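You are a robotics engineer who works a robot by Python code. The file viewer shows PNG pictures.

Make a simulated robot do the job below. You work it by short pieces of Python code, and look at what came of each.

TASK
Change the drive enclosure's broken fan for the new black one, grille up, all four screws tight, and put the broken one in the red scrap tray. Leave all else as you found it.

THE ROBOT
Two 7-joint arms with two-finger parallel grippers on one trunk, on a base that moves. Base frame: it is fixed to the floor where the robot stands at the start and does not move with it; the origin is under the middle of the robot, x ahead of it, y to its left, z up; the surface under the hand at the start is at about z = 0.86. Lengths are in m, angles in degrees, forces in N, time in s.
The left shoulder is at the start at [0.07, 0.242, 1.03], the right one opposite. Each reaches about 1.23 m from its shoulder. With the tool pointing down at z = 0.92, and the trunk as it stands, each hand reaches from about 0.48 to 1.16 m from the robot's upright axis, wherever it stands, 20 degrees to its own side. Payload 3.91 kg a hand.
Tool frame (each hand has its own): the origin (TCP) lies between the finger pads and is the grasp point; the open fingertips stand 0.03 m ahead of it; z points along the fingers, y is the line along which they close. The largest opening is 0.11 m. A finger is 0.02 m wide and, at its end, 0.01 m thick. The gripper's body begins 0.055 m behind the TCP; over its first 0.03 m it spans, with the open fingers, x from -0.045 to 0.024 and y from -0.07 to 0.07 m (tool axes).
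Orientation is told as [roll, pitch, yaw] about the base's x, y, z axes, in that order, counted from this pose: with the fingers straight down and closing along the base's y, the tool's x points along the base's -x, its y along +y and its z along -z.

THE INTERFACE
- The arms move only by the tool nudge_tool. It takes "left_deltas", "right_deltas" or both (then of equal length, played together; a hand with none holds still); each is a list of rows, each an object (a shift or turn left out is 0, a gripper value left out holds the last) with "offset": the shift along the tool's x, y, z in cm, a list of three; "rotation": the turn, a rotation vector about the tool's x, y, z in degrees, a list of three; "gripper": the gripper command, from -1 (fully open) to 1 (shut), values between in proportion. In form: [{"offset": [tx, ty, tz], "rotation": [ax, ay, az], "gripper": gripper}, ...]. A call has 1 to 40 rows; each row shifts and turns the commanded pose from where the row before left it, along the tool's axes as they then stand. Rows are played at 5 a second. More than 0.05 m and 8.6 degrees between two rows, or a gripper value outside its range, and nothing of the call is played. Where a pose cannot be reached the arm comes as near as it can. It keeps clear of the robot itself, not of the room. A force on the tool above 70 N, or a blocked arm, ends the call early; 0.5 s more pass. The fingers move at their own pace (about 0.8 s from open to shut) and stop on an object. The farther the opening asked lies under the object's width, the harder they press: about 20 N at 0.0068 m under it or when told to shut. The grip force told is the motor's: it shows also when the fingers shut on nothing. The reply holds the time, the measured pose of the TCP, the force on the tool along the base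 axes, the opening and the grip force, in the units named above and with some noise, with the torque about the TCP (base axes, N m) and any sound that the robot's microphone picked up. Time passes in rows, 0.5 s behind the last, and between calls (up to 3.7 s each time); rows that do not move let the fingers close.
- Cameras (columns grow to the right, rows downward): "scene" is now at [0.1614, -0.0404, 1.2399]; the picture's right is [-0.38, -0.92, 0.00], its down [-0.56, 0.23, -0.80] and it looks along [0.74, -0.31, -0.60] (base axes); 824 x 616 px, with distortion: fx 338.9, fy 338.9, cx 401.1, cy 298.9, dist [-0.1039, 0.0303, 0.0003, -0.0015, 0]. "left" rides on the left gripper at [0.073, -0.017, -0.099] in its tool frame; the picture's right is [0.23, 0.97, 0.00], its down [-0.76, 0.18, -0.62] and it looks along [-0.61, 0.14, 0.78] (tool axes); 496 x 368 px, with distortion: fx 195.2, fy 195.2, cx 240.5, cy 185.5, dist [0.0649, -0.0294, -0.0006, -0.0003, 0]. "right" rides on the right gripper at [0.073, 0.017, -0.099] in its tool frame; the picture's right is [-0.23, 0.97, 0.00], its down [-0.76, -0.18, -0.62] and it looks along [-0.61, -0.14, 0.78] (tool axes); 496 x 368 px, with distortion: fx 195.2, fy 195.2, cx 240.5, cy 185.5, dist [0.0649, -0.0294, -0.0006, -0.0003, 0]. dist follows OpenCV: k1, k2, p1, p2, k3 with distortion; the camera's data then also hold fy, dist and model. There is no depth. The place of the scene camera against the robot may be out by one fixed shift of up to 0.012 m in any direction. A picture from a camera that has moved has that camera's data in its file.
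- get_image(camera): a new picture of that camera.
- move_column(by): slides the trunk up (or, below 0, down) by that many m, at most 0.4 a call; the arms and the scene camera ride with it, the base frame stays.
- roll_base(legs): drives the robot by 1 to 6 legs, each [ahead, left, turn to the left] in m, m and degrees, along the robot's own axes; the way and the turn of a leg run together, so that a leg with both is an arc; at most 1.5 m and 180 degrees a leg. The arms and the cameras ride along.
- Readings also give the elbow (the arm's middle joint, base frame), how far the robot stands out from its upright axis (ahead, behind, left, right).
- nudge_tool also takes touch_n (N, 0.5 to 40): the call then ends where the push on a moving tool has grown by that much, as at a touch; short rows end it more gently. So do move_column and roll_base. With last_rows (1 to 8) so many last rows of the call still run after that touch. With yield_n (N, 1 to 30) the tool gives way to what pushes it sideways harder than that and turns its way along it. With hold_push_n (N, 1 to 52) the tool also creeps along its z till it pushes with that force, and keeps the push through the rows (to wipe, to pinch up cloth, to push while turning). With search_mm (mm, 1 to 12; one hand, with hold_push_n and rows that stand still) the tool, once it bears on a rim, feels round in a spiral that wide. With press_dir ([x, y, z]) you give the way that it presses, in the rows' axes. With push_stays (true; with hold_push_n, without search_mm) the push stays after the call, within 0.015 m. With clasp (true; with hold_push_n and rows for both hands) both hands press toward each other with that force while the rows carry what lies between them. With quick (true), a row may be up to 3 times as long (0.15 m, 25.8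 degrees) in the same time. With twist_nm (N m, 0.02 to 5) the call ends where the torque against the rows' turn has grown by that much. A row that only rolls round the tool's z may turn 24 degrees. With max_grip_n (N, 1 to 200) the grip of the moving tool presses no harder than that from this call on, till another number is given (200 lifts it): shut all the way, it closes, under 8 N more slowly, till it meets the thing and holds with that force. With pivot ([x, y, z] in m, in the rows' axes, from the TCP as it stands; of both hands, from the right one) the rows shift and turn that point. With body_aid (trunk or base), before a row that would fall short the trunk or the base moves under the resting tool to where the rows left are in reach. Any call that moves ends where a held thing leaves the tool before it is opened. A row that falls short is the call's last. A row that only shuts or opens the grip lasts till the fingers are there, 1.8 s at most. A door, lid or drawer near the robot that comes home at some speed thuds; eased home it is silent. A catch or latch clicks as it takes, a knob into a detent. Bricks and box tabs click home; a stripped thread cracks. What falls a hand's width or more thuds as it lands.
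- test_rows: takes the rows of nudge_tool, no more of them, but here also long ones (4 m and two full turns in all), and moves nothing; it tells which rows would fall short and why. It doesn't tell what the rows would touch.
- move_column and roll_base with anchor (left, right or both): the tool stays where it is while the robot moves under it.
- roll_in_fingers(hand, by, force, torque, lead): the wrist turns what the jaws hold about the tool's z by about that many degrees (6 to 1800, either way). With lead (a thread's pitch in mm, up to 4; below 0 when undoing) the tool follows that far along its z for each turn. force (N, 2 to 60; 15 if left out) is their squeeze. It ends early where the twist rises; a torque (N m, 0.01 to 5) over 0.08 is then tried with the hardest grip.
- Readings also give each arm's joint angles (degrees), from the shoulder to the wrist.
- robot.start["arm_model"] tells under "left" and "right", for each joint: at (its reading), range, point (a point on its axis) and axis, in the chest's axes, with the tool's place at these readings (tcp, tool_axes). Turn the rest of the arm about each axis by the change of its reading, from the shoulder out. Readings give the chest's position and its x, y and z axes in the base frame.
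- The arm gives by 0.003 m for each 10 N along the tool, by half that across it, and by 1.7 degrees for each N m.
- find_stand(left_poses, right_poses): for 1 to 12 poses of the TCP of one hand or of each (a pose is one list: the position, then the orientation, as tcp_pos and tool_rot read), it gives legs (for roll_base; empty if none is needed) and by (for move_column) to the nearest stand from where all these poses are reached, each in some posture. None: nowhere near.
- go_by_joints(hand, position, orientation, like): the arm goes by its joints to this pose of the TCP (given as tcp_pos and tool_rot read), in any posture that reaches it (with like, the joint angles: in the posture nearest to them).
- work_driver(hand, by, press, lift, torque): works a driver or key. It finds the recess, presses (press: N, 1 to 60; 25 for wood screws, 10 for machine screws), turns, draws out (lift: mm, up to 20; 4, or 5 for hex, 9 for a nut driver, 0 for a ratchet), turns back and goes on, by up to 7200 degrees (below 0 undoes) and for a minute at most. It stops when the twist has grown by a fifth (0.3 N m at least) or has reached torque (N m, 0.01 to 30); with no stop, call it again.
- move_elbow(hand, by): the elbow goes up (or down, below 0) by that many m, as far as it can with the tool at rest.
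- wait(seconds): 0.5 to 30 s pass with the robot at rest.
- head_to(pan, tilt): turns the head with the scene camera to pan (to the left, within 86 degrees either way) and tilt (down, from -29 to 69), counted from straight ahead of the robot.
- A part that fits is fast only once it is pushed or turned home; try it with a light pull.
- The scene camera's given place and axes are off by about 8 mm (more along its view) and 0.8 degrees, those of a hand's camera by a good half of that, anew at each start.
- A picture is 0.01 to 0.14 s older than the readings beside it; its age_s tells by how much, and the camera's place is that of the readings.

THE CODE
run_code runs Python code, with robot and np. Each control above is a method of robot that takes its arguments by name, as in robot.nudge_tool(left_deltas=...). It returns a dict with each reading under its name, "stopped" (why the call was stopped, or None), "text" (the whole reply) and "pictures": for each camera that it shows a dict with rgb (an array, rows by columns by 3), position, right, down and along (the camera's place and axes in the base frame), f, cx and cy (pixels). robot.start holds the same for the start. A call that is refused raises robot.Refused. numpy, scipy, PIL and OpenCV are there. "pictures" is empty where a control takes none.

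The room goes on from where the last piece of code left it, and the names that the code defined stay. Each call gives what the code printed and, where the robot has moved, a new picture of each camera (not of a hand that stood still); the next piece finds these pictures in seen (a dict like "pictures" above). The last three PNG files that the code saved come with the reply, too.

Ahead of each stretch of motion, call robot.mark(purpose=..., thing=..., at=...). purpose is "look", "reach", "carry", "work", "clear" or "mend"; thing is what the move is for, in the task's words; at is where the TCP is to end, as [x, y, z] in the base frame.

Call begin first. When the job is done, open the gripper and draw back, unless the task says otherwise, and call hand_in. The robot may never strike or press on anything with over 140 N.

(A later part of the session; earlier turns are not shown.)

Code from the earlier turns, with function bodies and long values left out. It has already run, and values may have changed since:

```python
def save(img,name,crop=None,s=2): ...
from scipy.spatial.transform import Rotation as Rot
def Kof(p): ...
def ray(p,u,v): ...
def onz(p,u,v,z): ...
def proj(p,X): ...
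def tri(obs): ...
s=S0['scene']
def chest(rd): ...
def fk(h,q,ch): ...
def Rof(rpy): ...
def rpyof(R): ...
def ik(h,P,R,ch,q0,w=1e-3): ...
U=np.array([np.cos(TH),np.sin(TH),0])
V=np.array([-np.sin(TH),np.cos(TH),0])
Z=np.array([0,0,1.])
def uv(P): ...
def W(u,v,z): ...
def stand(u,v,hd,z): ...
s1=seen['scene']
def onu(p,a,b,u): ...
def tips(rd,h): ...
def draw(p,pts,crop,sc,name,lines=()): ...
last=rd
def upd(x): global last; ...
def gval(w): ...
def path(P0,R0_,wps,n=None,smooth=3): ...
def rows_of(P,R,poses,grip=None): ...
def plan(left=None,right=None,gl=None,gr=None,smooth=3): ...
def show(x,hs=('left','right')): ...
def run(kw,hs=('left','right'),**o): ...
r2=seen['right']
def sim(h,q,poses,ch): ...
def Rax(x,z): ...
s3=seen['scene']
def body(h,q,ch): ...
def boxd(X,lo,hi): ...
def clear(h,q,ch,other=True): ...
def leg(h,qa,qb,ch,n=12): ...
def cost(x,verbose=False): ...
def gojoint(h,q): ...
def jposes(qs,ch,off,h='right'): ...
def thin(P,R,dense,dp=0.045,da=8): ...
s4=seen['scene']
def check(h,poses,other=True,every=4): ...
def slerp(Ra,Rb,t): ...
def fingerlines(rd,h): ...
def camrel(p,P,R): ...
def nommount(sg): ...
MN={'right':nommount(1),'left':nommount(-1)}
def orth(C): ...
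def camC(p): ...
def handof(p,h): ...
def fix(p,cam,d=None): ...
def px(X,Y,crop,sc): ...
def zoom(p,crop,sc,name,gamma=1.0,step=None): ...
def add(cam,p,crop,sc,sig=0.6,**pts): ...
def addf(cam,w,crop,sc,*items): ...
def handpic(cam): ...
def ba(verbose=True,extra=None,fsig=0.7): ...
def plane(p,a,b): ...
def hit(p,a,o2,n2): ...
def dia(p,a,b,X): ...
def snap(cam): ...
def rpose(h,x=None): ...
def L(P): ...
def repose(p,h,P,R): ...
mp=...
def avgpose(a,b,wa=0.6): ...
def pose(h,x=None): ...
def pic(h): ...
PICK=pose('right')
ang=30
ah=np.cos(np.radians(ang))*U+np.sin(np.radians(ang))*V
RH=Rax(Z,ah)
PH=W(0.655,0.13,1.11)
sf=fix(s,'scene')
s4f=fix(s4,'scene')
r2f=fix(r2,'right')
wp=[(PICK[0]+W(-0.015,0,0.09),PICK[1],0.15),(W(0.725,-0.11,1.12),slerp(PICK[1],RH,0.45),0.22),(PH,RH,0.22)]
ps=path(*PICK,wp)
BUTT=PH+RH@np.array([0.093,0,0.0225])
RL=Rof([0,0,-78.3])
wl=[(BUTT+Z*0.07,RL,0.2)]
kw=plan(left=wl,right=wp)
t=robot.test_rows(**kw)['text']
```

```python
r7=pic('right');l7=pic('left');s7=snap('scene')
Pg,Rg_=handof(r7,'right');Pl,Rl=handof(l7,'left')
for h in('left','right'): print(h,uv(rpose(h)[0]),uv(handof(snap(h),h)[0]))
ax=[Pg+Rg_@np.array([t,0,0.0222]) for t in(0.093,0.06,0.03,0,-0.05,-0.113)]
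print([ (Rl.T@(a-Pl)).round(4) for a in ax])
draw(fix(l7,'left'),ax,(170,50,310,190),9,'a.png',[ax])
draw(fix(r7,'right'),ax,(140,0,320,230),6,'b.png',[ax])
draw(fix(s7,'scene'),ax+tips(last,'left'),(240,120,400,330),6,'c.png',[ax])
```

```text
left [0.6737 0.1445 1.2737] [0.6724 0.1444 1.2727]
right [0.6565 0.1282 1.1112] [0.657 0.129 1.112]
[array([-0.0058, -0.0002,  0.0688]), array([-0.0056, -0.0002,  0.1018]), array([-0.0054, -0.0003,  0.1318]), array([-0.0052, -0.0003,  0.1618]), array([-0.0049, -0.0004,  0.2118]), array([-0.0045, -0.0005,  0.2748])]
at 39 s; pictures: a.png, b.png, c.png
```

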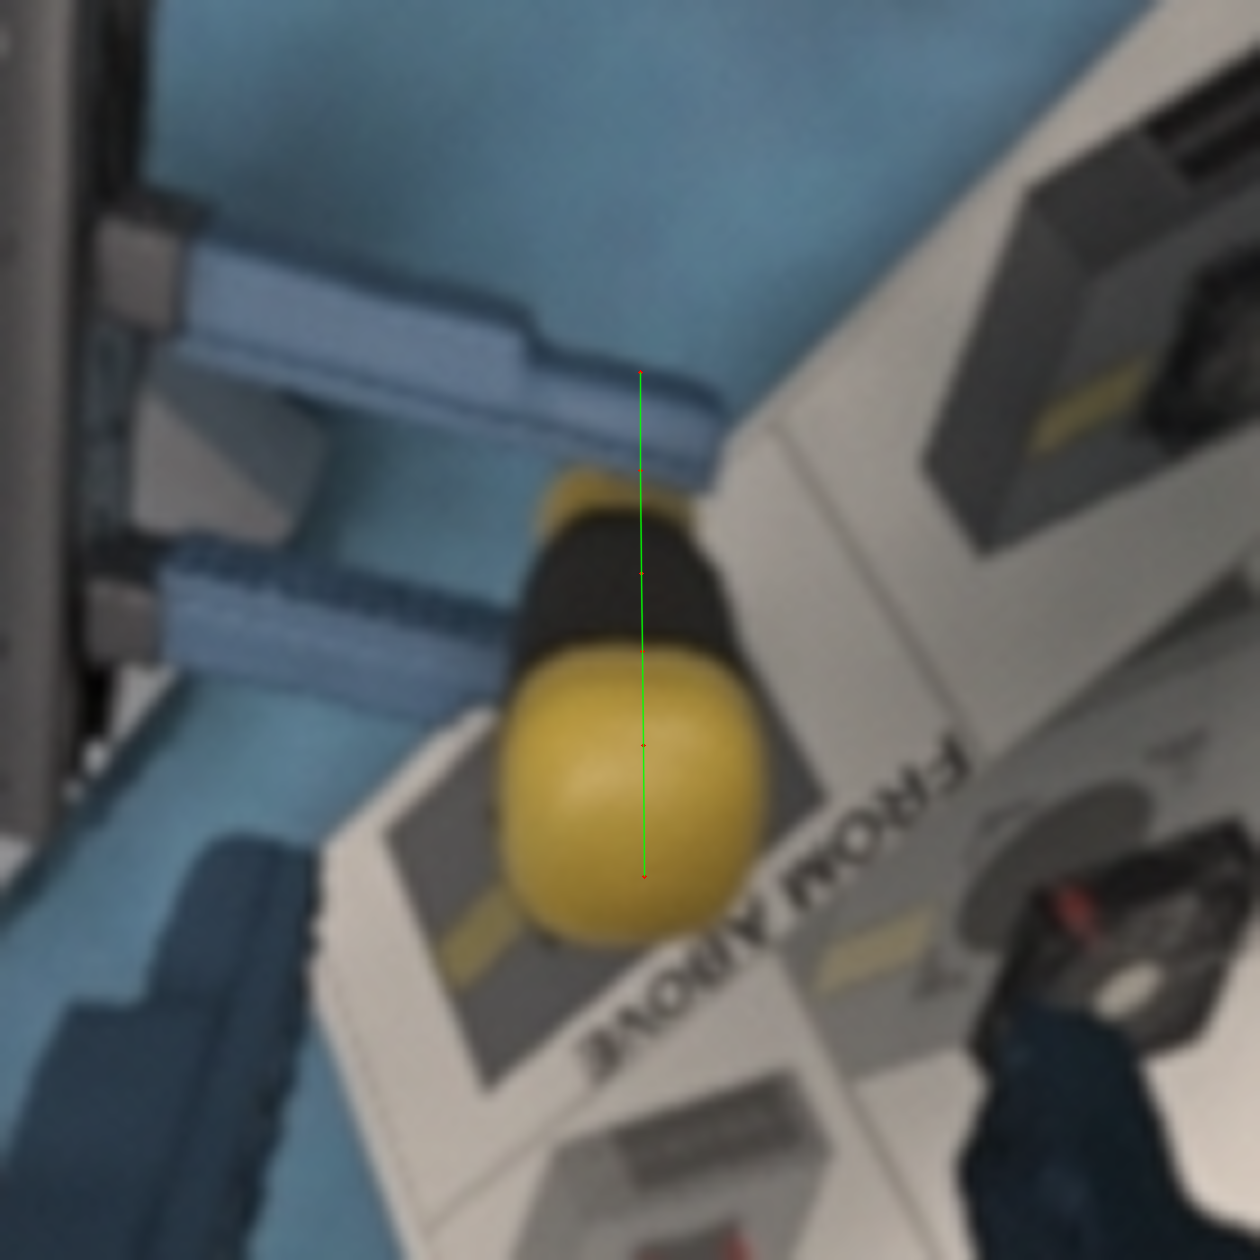

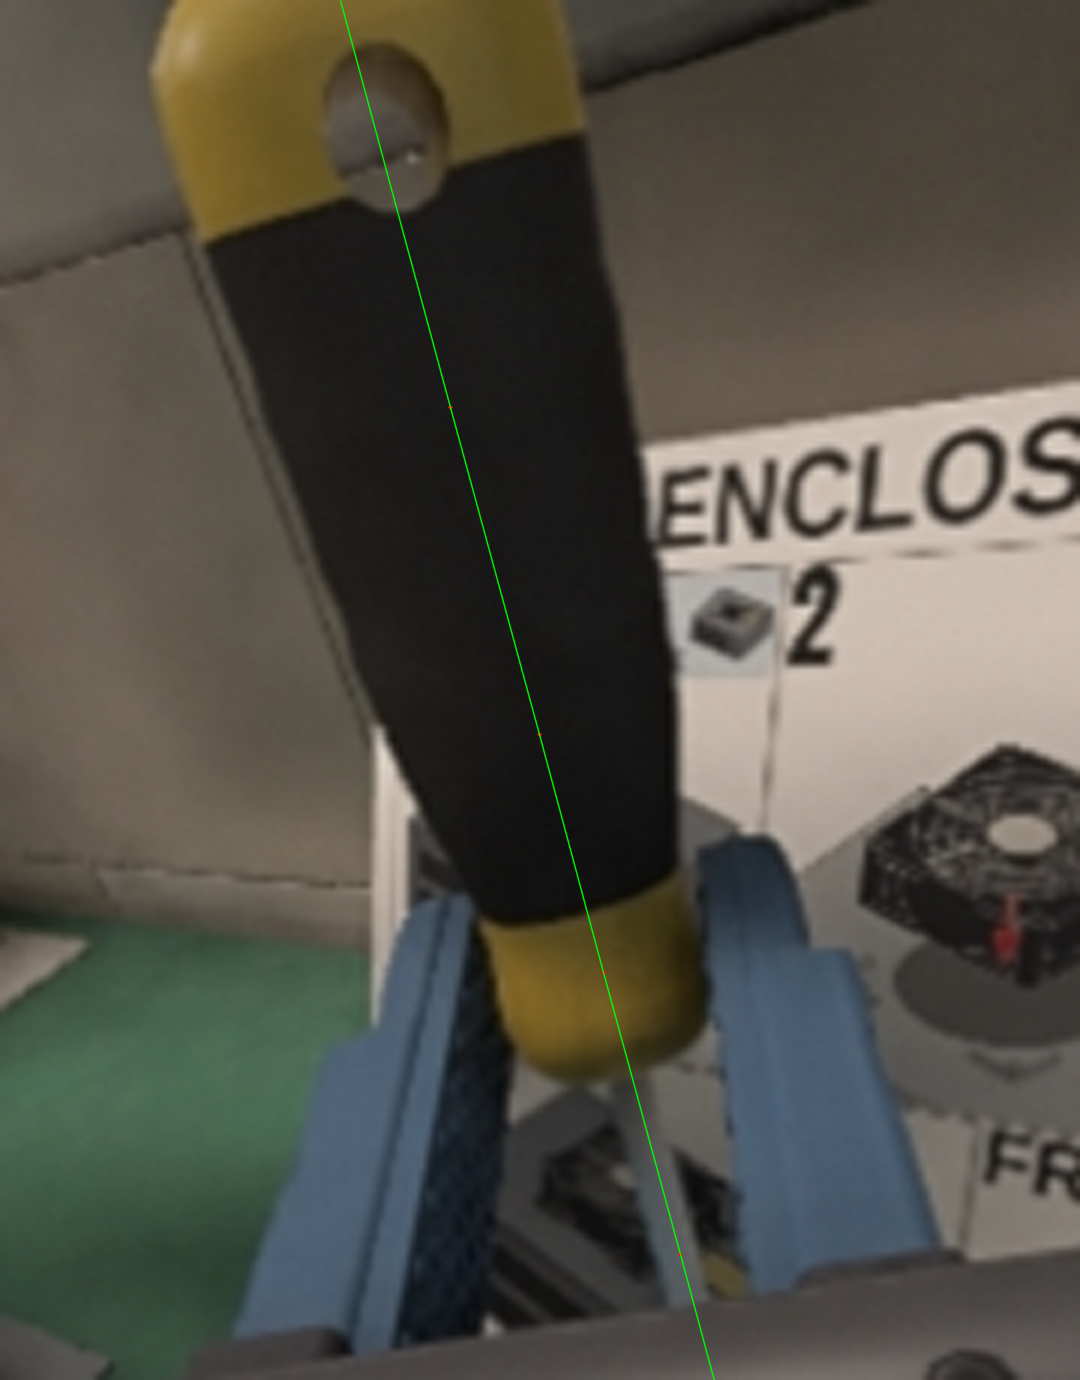

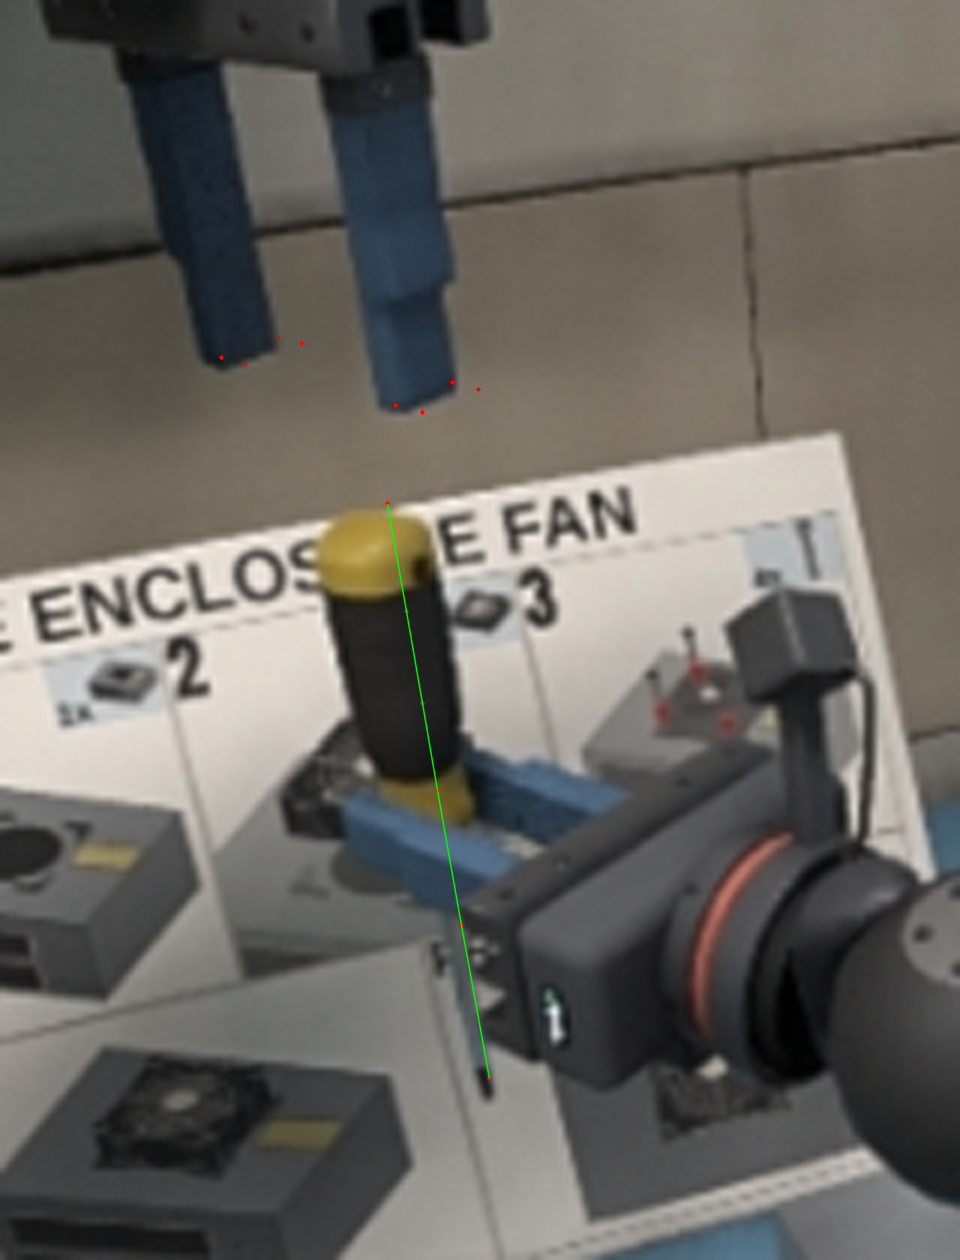

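```python
Pt=Pl+Rl@np.array([-0.0045,-0.001,0.106]);Rt=Rax(-Rg_[:,1]*np.sign(-Rg_[:,1]@Rl[:,0]),-Rg_[:,0])
print(np.degrees(Rot.from_matrix(Rl.T@Rt).as_rotvec()))
kw=plan(left=[(Pt-Rt[:,2]*0.075,Rt,0.1),(Pt,Rt,0.08)],gl={0:gval(0.052)});t=robot.test_rows(**kw)['text'];print(t)
if t.startswith('every'):
    robot.mark(purpose='reach',thing='screwdriver handle',at=L(Pt))
    x=run(kw)
    r8=pic('right');l8=pic('left')
    Pg,Rg_=handof(r8,'right');Pl,Rl=handof(l8,'left')
    ax=[Pg+Rg_@np.array([t,0,0.0222]) for t in(0.093,0.06,0.03,0,-0.05,-0.113)]
    print([ (Rl.T@(a-Pl)).round(4) for a in ax])
    fl=[[Pl+Rl@np.array([x_,sg*(0.026+0.01),z_]) for x_,z_ in[(-.01,-.03),(-.01,.03),(.01,.03),(.01,-.03)]] for sg in(-1,)]
    draw(fix(r8,'right'),ax,(120,0,340,230),6,'a.png',[ax]+fl)
    draw(fix(l8,'left'),ax,(160,60,340,250),6,'b.png',[ax])
```

```text
[0.1091 0.3757 0.598 ]
every row is in reach
t 41.7 stopped None
left uv [0.6748 0.1406 1.1659] rot [-0.1, 0.5, -79.1] F [1.2, 0.5, 0.0] T [-0.01, 0.0, -0.02] w 0.0522 0.0 q [98.4, 15.1, -84.0, 95.3, 98.7, -97.5, 20.5] elb [0.552 0.629 1.3  ]
right uv [0.656  0.1285 1.1116] rot [-112.1, 90.0, 79.1] F [0.6, -0.1, -0.1] T [0.0, -0.03, -0.03] w 0.0267 19.8 q [91.0, 61.9, -104.6, 135.4, -20.1, -45.5, -75.9] elb [ 0.312 -0.421  1.213]
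  > left joints allow a turn about the tool's z of: [190.0, -190.0]
  > stops so far: 1
[array([-0.0016,  0.0005, -0.0388]), array([-0.0018,  0.0005, -0.0058]), array([-0.0021,  0.0006,  0.0242]), array([-0.0023,  0.0007,  0.0542]), array([-0.0027,  0.0008,  0.1042]), array([-0.0032,  0.0009,  0.1672])]
at 42 s; pictures: scene, left, a.png, b.png
```

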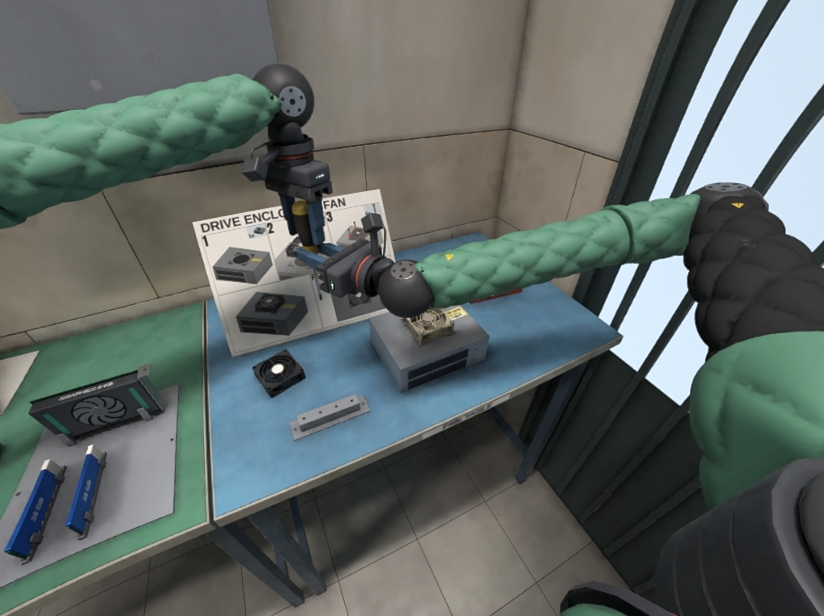

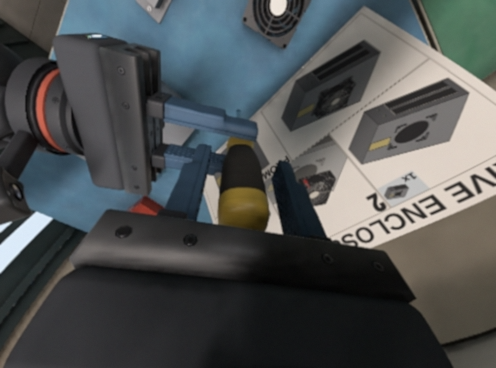

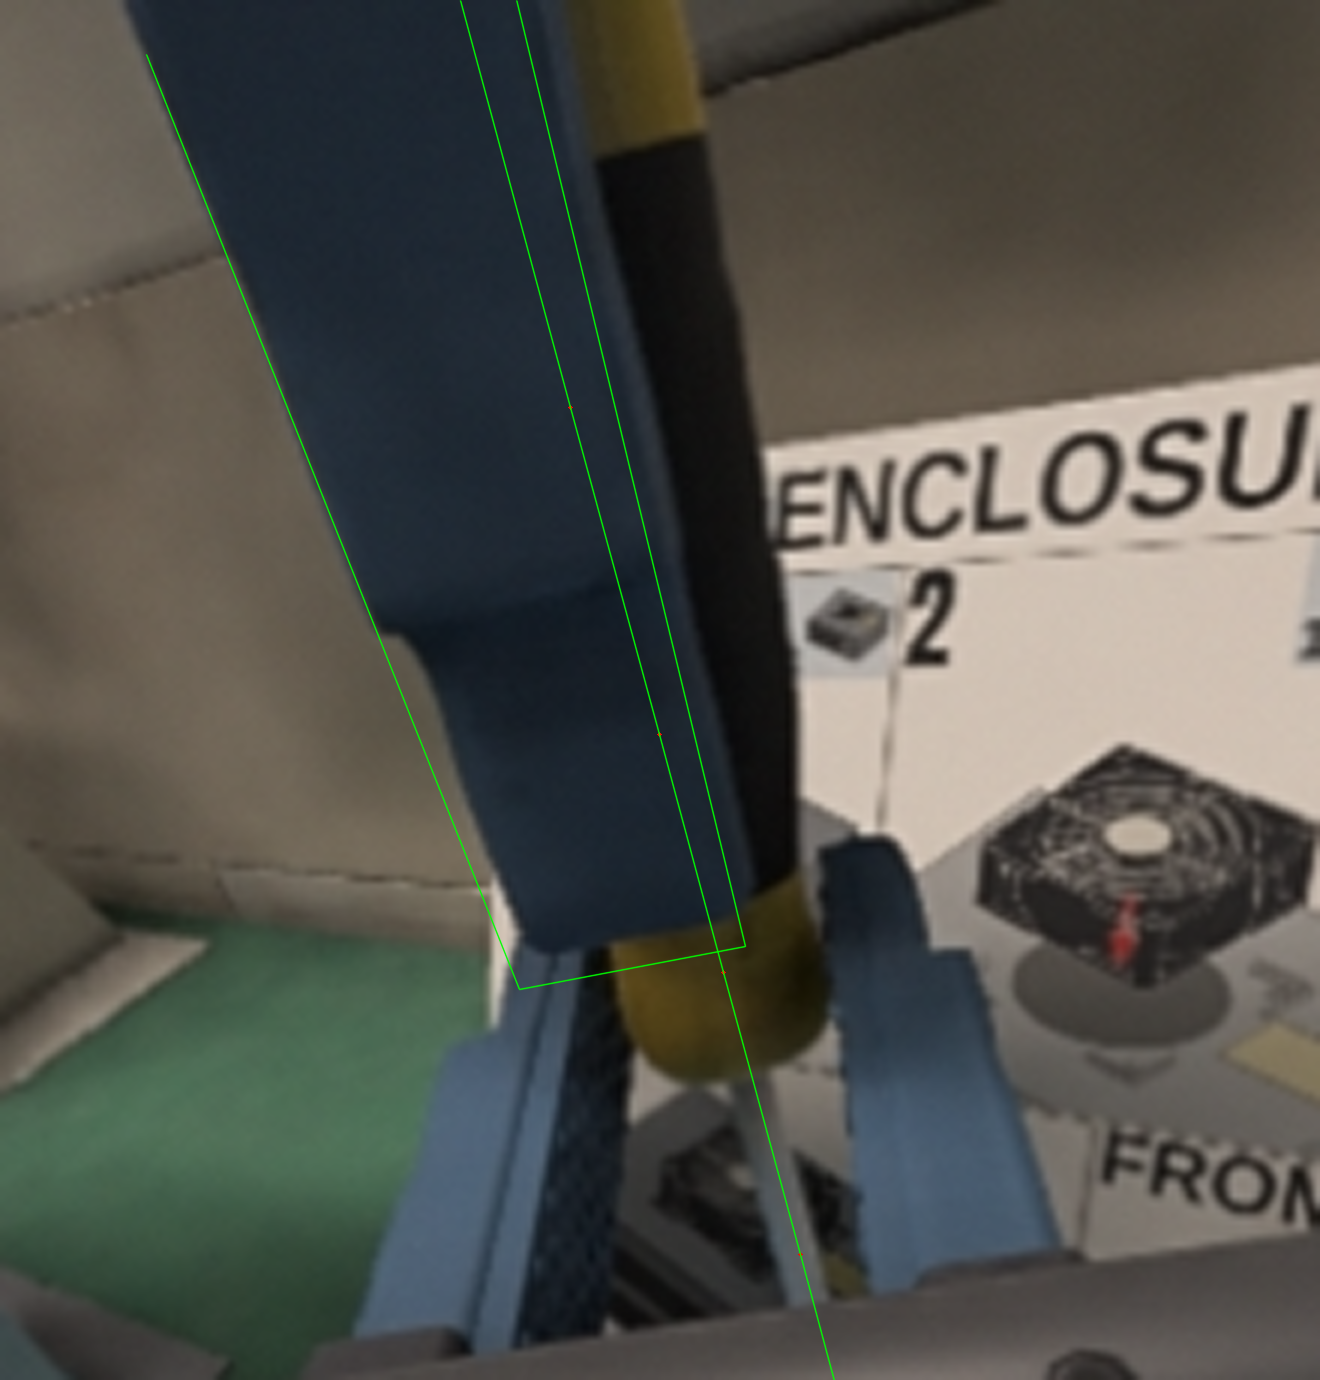

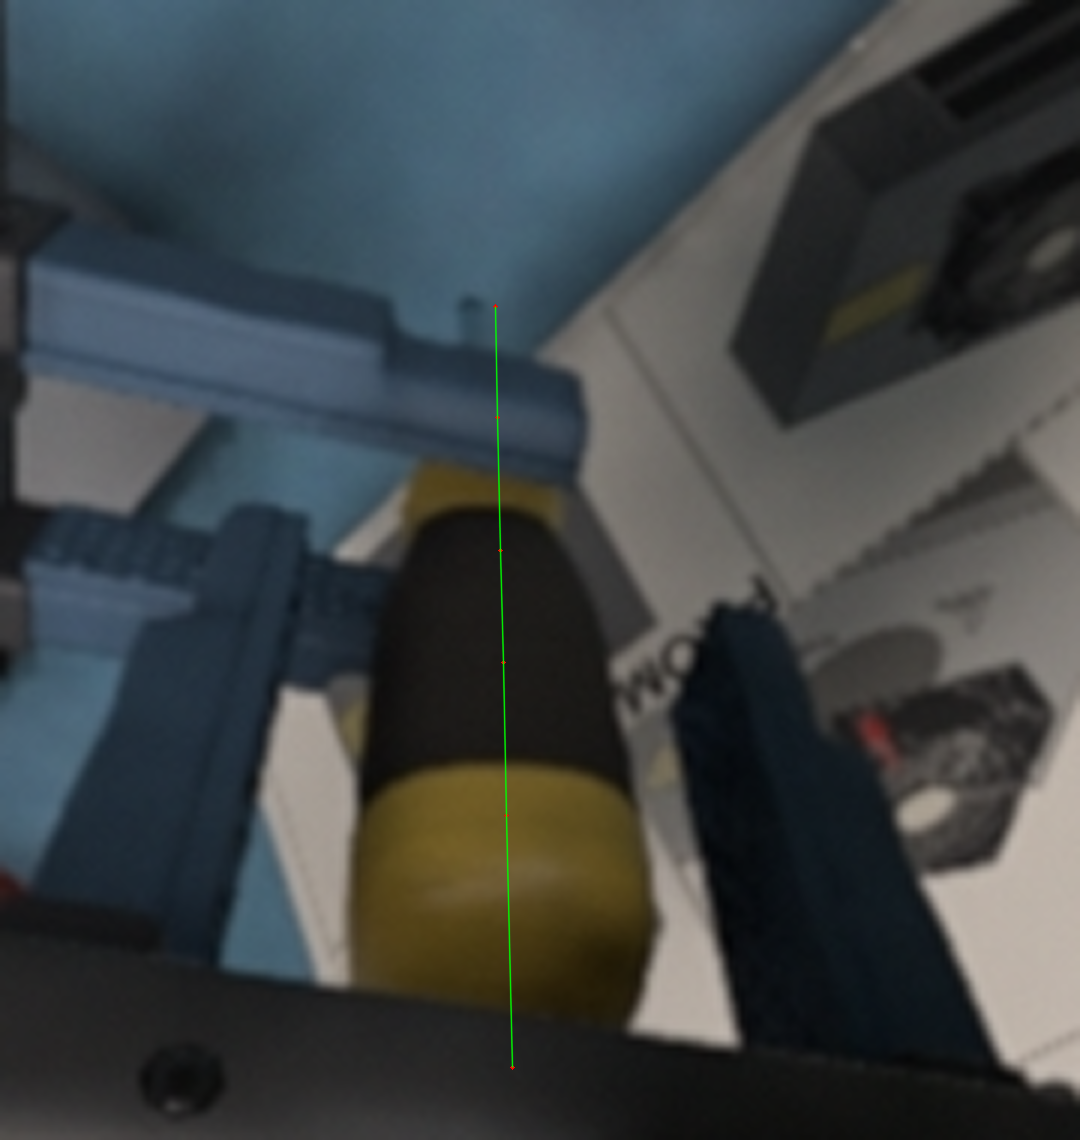

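```python
robot.mark(purpose='reach',thing='screwdriver handle',at=L(rpose('left')[0]))
x=run(dict(left_deltas=[{'gripper':1}]))
s1f=fix(s1,'scene');r2f=fix(mp[id(r2)],'right');s4f=fix(s4,'scene')
c4=lambda X,Y:px(X,Y,(350,220),7)
print('FL',*[(uv(a[0]),a[1]) for a in[tri([(s4f,*c4(498,777)),(s1f,*px(1242,600,(460,380),4))])]])
print('BL',*[(uv(a[0]),a[1]) for a in[tri([(s4f,*c4(386,630)),(r2f,*px(1333,37,(200,0),5))])]])
print('BR',*[(uv(a[0]),a[1]) for a in[tri([(s4f,*c4(595,566)),(r2f,*px(1087,80,(200,0),5))])]])
for n,a in dict(FL=(498,777),BL=(386,630),BR=(595,566),FR=(718,700)).items(): print(n,uv(onz(s4f,*c4(*a),0.963)))
for n,a in dict(FL=(357,1032),BL=(140,678),BR=(693,502),FR=(983,797)).items(): print('enc',n,uv(onz(s4f,*c4(*a),0.935)))
print(uv(onz(s4f,*c4(361,1195),0.86)))
```

```text
t 43.0 stopped None
left uv [0.6749 0.1408 1.1663] rot [-0.1, 0.3, -78.9] F [-2.3, -0.9, -0.1] T [-0.07, 0.1, 0.01] w 0.0294 20.0 q [98.3, 15.2, -83.9, 95.4, 98.7, -97.4, 20.7] elb [0.554 0.627 1.295]
right uv [0.6573 0.1291 1.1118] rot [-109.6, 89.9, 81.7] F [1.6, 0.3, -0.1] T [0.02, 0.03, -0.04] w 0.0267 20.0 q [91.0, 61.8, -104.6, 135.3, -20.0, -45.6, -75.9] elb [ 0.31  -0.424  1.21 ]
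  > left joints allow a turn about the tool's z of: [190.0, -190.0]
  > stops so far: 1
FL (array([ 0.5308, -0.0155,  0.9636]), [0.0035178219708797117, 0.003517821970879757])
BL (array([ 0.6046, -0.0149,  0.9569]), [1.5000902431913404e-05, 1.5000902431812053e-05])
BR (array([ 0.6029, -0.0865,  0.958 ]), [0.0004169187286732968, 0.00041691872867338314])
FL [ 0.5282 -0.0122  0.963 ]
BL [ 0.5981 -0.0117  0.963 ]
BR [ 0.5981 -0.083   0.963 ]
FR [ 0.5292 -0.0842  0.963 ]
enc FL [0.4841 0.0516 0.935 ]
enc BL [0.6396 0.0518 0.935 ]
enc BR [ 0.6441 -0.1495  0.935 ]
enc FR [ 0.485  -0.1511  0.935 ]
[0.487  0.0489 0.86  ]
at 43 s; pictures: scene, left
```

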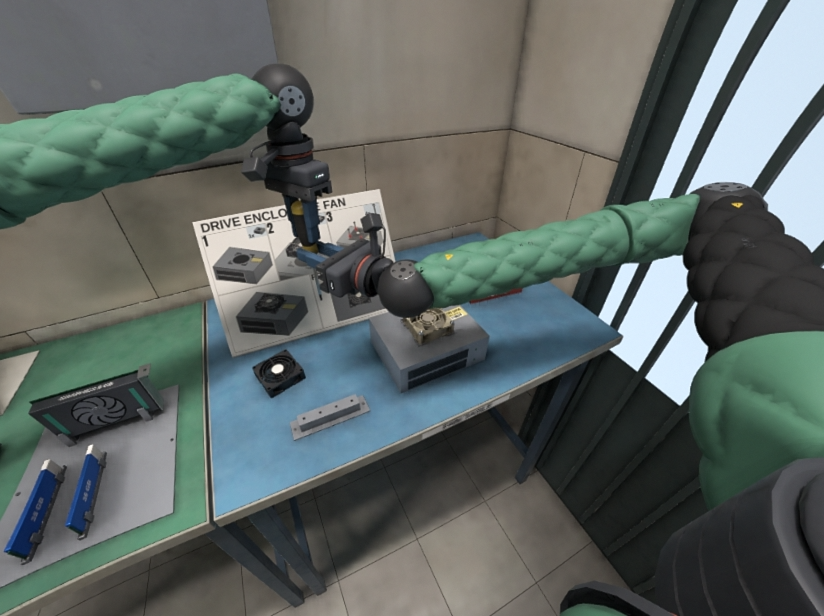

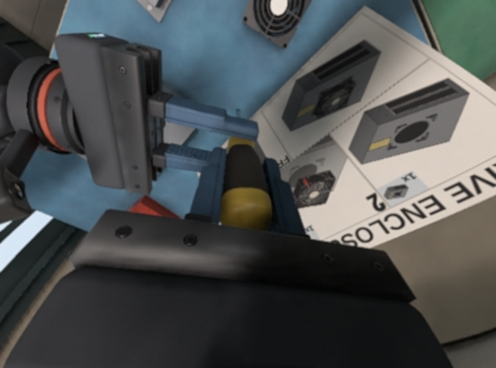

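```python
s3f=fix(s3,'scene')
for X in(520,548,583,700): 
    o,d=ray(s3f,*px(X,760,(480,0),4));print(X,'v=-0.54:',uv(o+d*(-0.54-o@V)/(d@V)).round(3),'u=0.55:',uv(o+d*(0.55-o@U)/(d@U)).round(3))
def az(p,a,b):
    o,d=ray(p,a,b);return uv(o)[:2],uv(d)[:2]
def cross2(A,B):
    t=np.linalg.solve(np.stack([A[1],-B[1]],1),B[0]-A[0]);return A[0]+A[1]*t[0]
print('reveal end',cross2(az(s3f,*px(700,760,(480,0),4)),az(sf,*px(800,870,(500,0),3))))
print('bar1',cross2(az(s3f,*px(797,760,(480,0),4)),az(sf,*px(870,1000,(500,0),3))))
FC=W(0.567,-0.05,0.958)
Pg,Rg_=pose('right');HAND=dict(right=(Pg,Rg_),left=pose('left'))
for hd in(60,85,105):
    h_=np.cos(np.radians(hd))*U+np.sin(np.radians(hd))*V
    zt=h_*np.cos(np.radians(40))-Z*np.sin(np.radians(40));Rw=Rax(Z,zt)
    Pw=FC-h_*0.15+Z*0.15-Rw@MN['right'][0]
    wp=[(Pg-Rg_[:,2]*0.06,Rg_,0.12),(W(0.6,-0.08,1.1),slerp(Rg_,Rw,0.5),0.2),(Pw,Rw,0.15)]
    ps=path(Pg,Rg_,wp);print(hd,len(ps),uv(Pw));check('right',ps,other=False)
```

```text
520 v=-0.54: [ 0.588 -0.54   1.154] u=0.55: [ 0.55  -0.478  1.175]
548 v=-0.54: [ 0.571 -0.54   1.16 ] u=0.55: [ 0.55  -0.505  1.172]
583 v=-0.54: [ 0.551 -0.54   1.167] u=0.55: [ 0.55  -0.539  1.168]
700 v=-0.54: [ 0.489 -0.54   1.19 ] u=0.55: [ 0.55  -0.667  1.152]
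reveal end [ 0.4843 -0.5308]
bar1 [ 0.5092 -0.6944]
60 15 [ 0.4917 -0.1464  0.9884]
clear [-0.027  0.281  0.256  0.056  0.002  0.082] maxerr 0.016
    [  91.   63. -105.  136.  -19.  -45.  -76.] [ 0.31 -0.43  1.21]
    [  97.   77. -109.  140.  -12.  -29.  -84.] [ 0.18 -0.49  1.22]
    [ -10.  114.  -10.  132.   64.   10. -154.] [ 0.1  -0.46  1.42]
    [ -16.  132.  -24.  131.   51.   26. -148.] [ 0.16 -0.38  1.54]
    [ -18.  134.  -26.  131.   48.   28. -148.] [ 0.17 -0.37  1.55]
85 15 [ 0.5395 -0.1692  0.9884]
clear [-0.026  0.281  0.256  0.056  0.002  0.082] maxerr 0.167
    [  91.   63. -105.  136.  -19.  -45.  -76.] [ 0.31 -0.43  1.21]
    [  96.   77. -108.  139.  -15.  -26.  -83.] [ 0.19 -0.49  1.22]
    [ -18.  126.   -9.  126.   53.   29. -147.] [ 0.16 -0.41  1.5 ]
    [ -28.  139.  -18.  119.   33.   47. -143.] [ 0.24 -0.33  1.55]
    [ -30.  141.  -19.  117.   29.   50. -144.] [ 0.26 -0.32  1.55]
105 16 [ 0.5819 -0.1714  0.9884]
clear [-0.024  0.281  0.256  0.056  0.002  0.082] maxerr 0.0
    [  91.   63. -105.  136.  -19.  -45.  -76.] [ 0.31 -0.43  1.21]
    [  95.   76. -108.  139.  -18.  -25.  -81.] [ 0.19 -0.48  1.22]
    [ 133.   85. -141.  125.  -28.   26.  -77.] [ 0.1  -0.5   1.24]
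    [ 130.   80. -143.  112.  -29.   58.  -91.] [ 0.13 -0.5   1.27]
    [ 127.   75. -144.  106.  -33.   69.  -99.] [ 0.17 -0.49  1.28]
at 43 s; pictures: none, as the robot has not moved
```

```python
Rd=Rof([0,0,71.7])
Pv=W(0.567,-0.06,1.02)
wp=[(Pg-Rg_[:,2]*0.05,Rg_,0.12),(W(0.58,0.02,1.07),slerp(Rg_,Rd,0.45),0.2),(Pv,Rd,0.15)]
ps=path(Pg,Rg_,wp);print(len(ps));check('right',ps,other=False)
rows=[{'gripper':gval(0.06)}]+rows_of(Pg,Rg_,ps,{6:-1})
t=robot.test_rows(right_deltas=rows)['text'];print(t)
if t.startswith('every'):
    robot.mark(purpose='clear',thing='screwdriver (right hand lets go)',at=L(Pv))
    x=run(dict(right_deltas=rows))
```

```text
23
clear [0.028 0.281 0.256 0.056 0.023 0.024] maxerr 0.101
    [  91.   63. -105.  136.  -19.  -45.  -76.] [ 0.31 -0.43  1.21]
    [  92.   67. -105.  143.   -9.  -55.  -75.] [ 0.27 -0.45  1.21]
    [  17.   -0.    1.  144.    7.  -96. -159.] [0.22 0.04 0.71]
    [  23.   22.  -10.  143.   11. -115. -116.] [ 0.26 -0.16  0.77]
    [  41.   52.  -32.  137.   50. -115.  -62.] [ 0.28 -0.38  0.97]
    [  45.   57.  -35.  128.   74. -115.  -40.] [ 0.27 -0.41  1.01]
    [  45.   57.  -34.  126.   79. -115.  -35.] [ 0.26 -0.41  1.01]
right hand would fall short: row 10 (row 10: joint 4 at its end (1 is at the shoulder); short by 0.007 m and 4.0 degrees; another posture of the arm reaches the last pose; with body_aid the robot looks for a place from which the rows are in reach)
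at 43 s; pictures: scene
```

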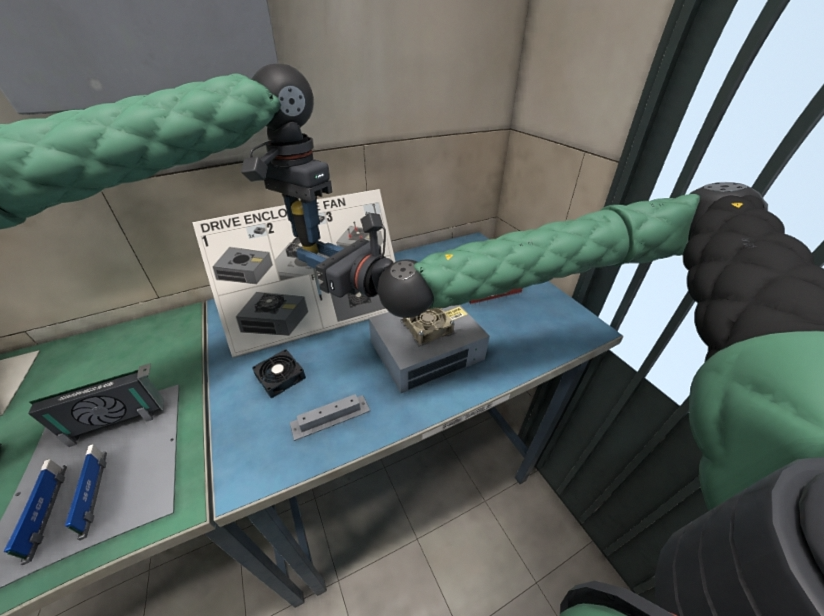

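```python
wp=[(Pg-Rg_[:,2]*0.042,Rg_,0.1),(W(0.625,0.0,1.07),slerp(Rg_,Rd,0.4),0.2),(Pv,Rd,0.15)]
ps=path(Pg,Rg_,wp);print(len(ps));check('right',ps,other=False)
axw=HAND['left'][0]
print([round(min(np.linalg.norm((p+r_@np.array([x_,y_,0.03])-axw)[:2]) for x_ in(-.01,.01) for y_ in(-.04,-.03,.03,.04)),3) for p,r_ in ps[:10]])
rows=[{'gripper':gval(0.06)}]+rows_of(Pg,Rg_,ps,{8:-1})
t=robot.test_rows(right_deltas=rows)['text'];print(t)
if t.startswith('every'):
    robot.mark(purpose='clear',thing='screwdriver (right hand lets go)',at=L(Pv))
    x=run(dict(right_deltas=rows))
```

```text
23
clear [0.021 0.28  0.255 0.055 0.022 0.102] maxerr 0.0
    [  91.   62. -105.  136.  -19.  -45.  -76.] [ 0.31 -0.43  1.21]
    [  92.   67. -105.  141.   -9.  -53.  -75.] [ 0.27 -0.45  1.21]
    [  94.   68. -103.  141.   15.  -67.  -68.] [ 0.26 -0.46  1.22]
    [  96.   68. -100.  139.   40.  -78.  -58.] [ 0.27 -0.45  1.23]
    [ 97.  67. -97. 134.  64. -86. -46.] [ 0.27 -0.45  1.24]
    [ 96.  68. -96. 128.  86. -88. -35.] [ 0.26 -0.46  1.23]
    [ 95.  69. -95. 126.  91. -89. -33.] [ 0.25 -0.46  1.23]
[np.float64(0.029), np.float64(0.03), np.float64(0.035), np.float64(0.038), np.float64(0.039), np.float64(0.043), np.float64(0.052), np.float64(0.063), np.float64(0.077), np.float64(0.091)]
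every row is in reach
t 48.7 stopped None
left uv [0.6752 0.141  1.1661] rot [-0.1, 0.4, -79.0] F [0.8, 0.5, -0.1] T [0.0, 0.0, 0.01] w 0.0295 19.0 q [98.7, 15.2, -84.4, 95.4, 98.8, -97.0, 20.5] elb [0.552 0.63  1.3  ]
right uv [ 0.5676 -0.0607  1.0185] rot [0.0, -0.2, 71.8] F [-0.4, 0.6, -0.1] T [0.02, 0.03, 0.02] w 0.1096 0.0 q [94.1, 68.9, -94.4, 126.2, 90.3, -88.4, -33.1] elb [ 0.253 -0.453  1.226]
  > right joints allow a turn about the tool's z of: [200.0, -130.0]
  > stops so far: 1
at 49 s; pictures: scene, right
```

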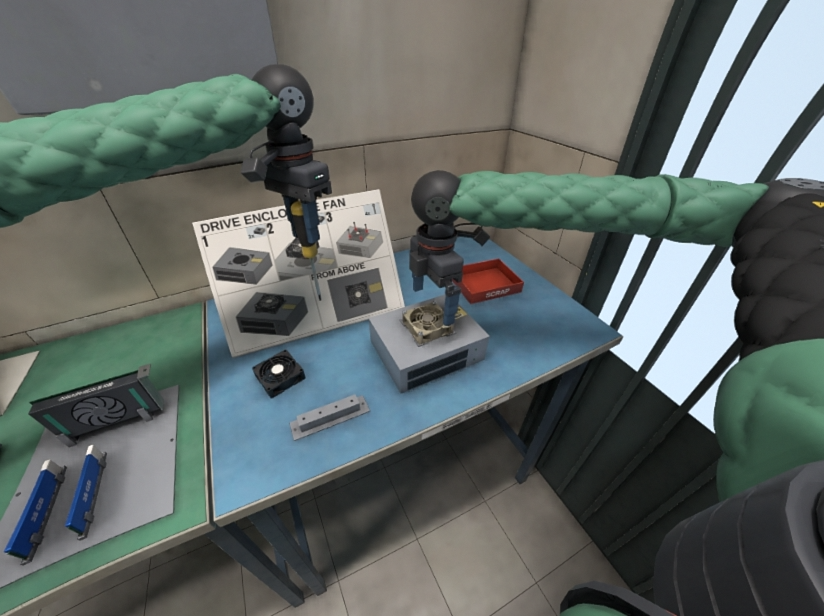

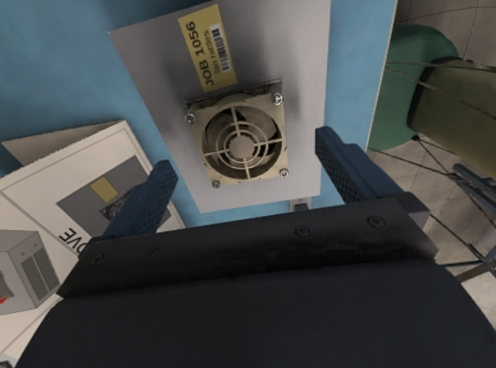

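```python
def picavg(h,n=6):
    p=pic(h) if h!='scene' else snap('scene')
    ims=[p['rgb'].astype(float)]+[snap(h)['rgb'].astype(float) for i in range(n-1)]
    p=dict(p);p['rgb']=np.mean(ims,0).round().astype(np.uint8);p['noise']=float(np.std(ims,0).mean());return p
r9=picavg('right');l9=picavg('left');s9=picavg('scene');print(r9['noise'],l9['noise'],s9['noise'])
zoom(r9,(175,70,305,200),11,'a.png',0.8)
zoom(l9,(180,60,320,240),7,'b.png',0.8)
zoom(s9,(270,170,500,400),6,'c.png',0.8)
```

```text
3.06831799619196 4.369349359736575 0.6980322485823007
at 49 s; pictures: a.png, b.png, c.png
```

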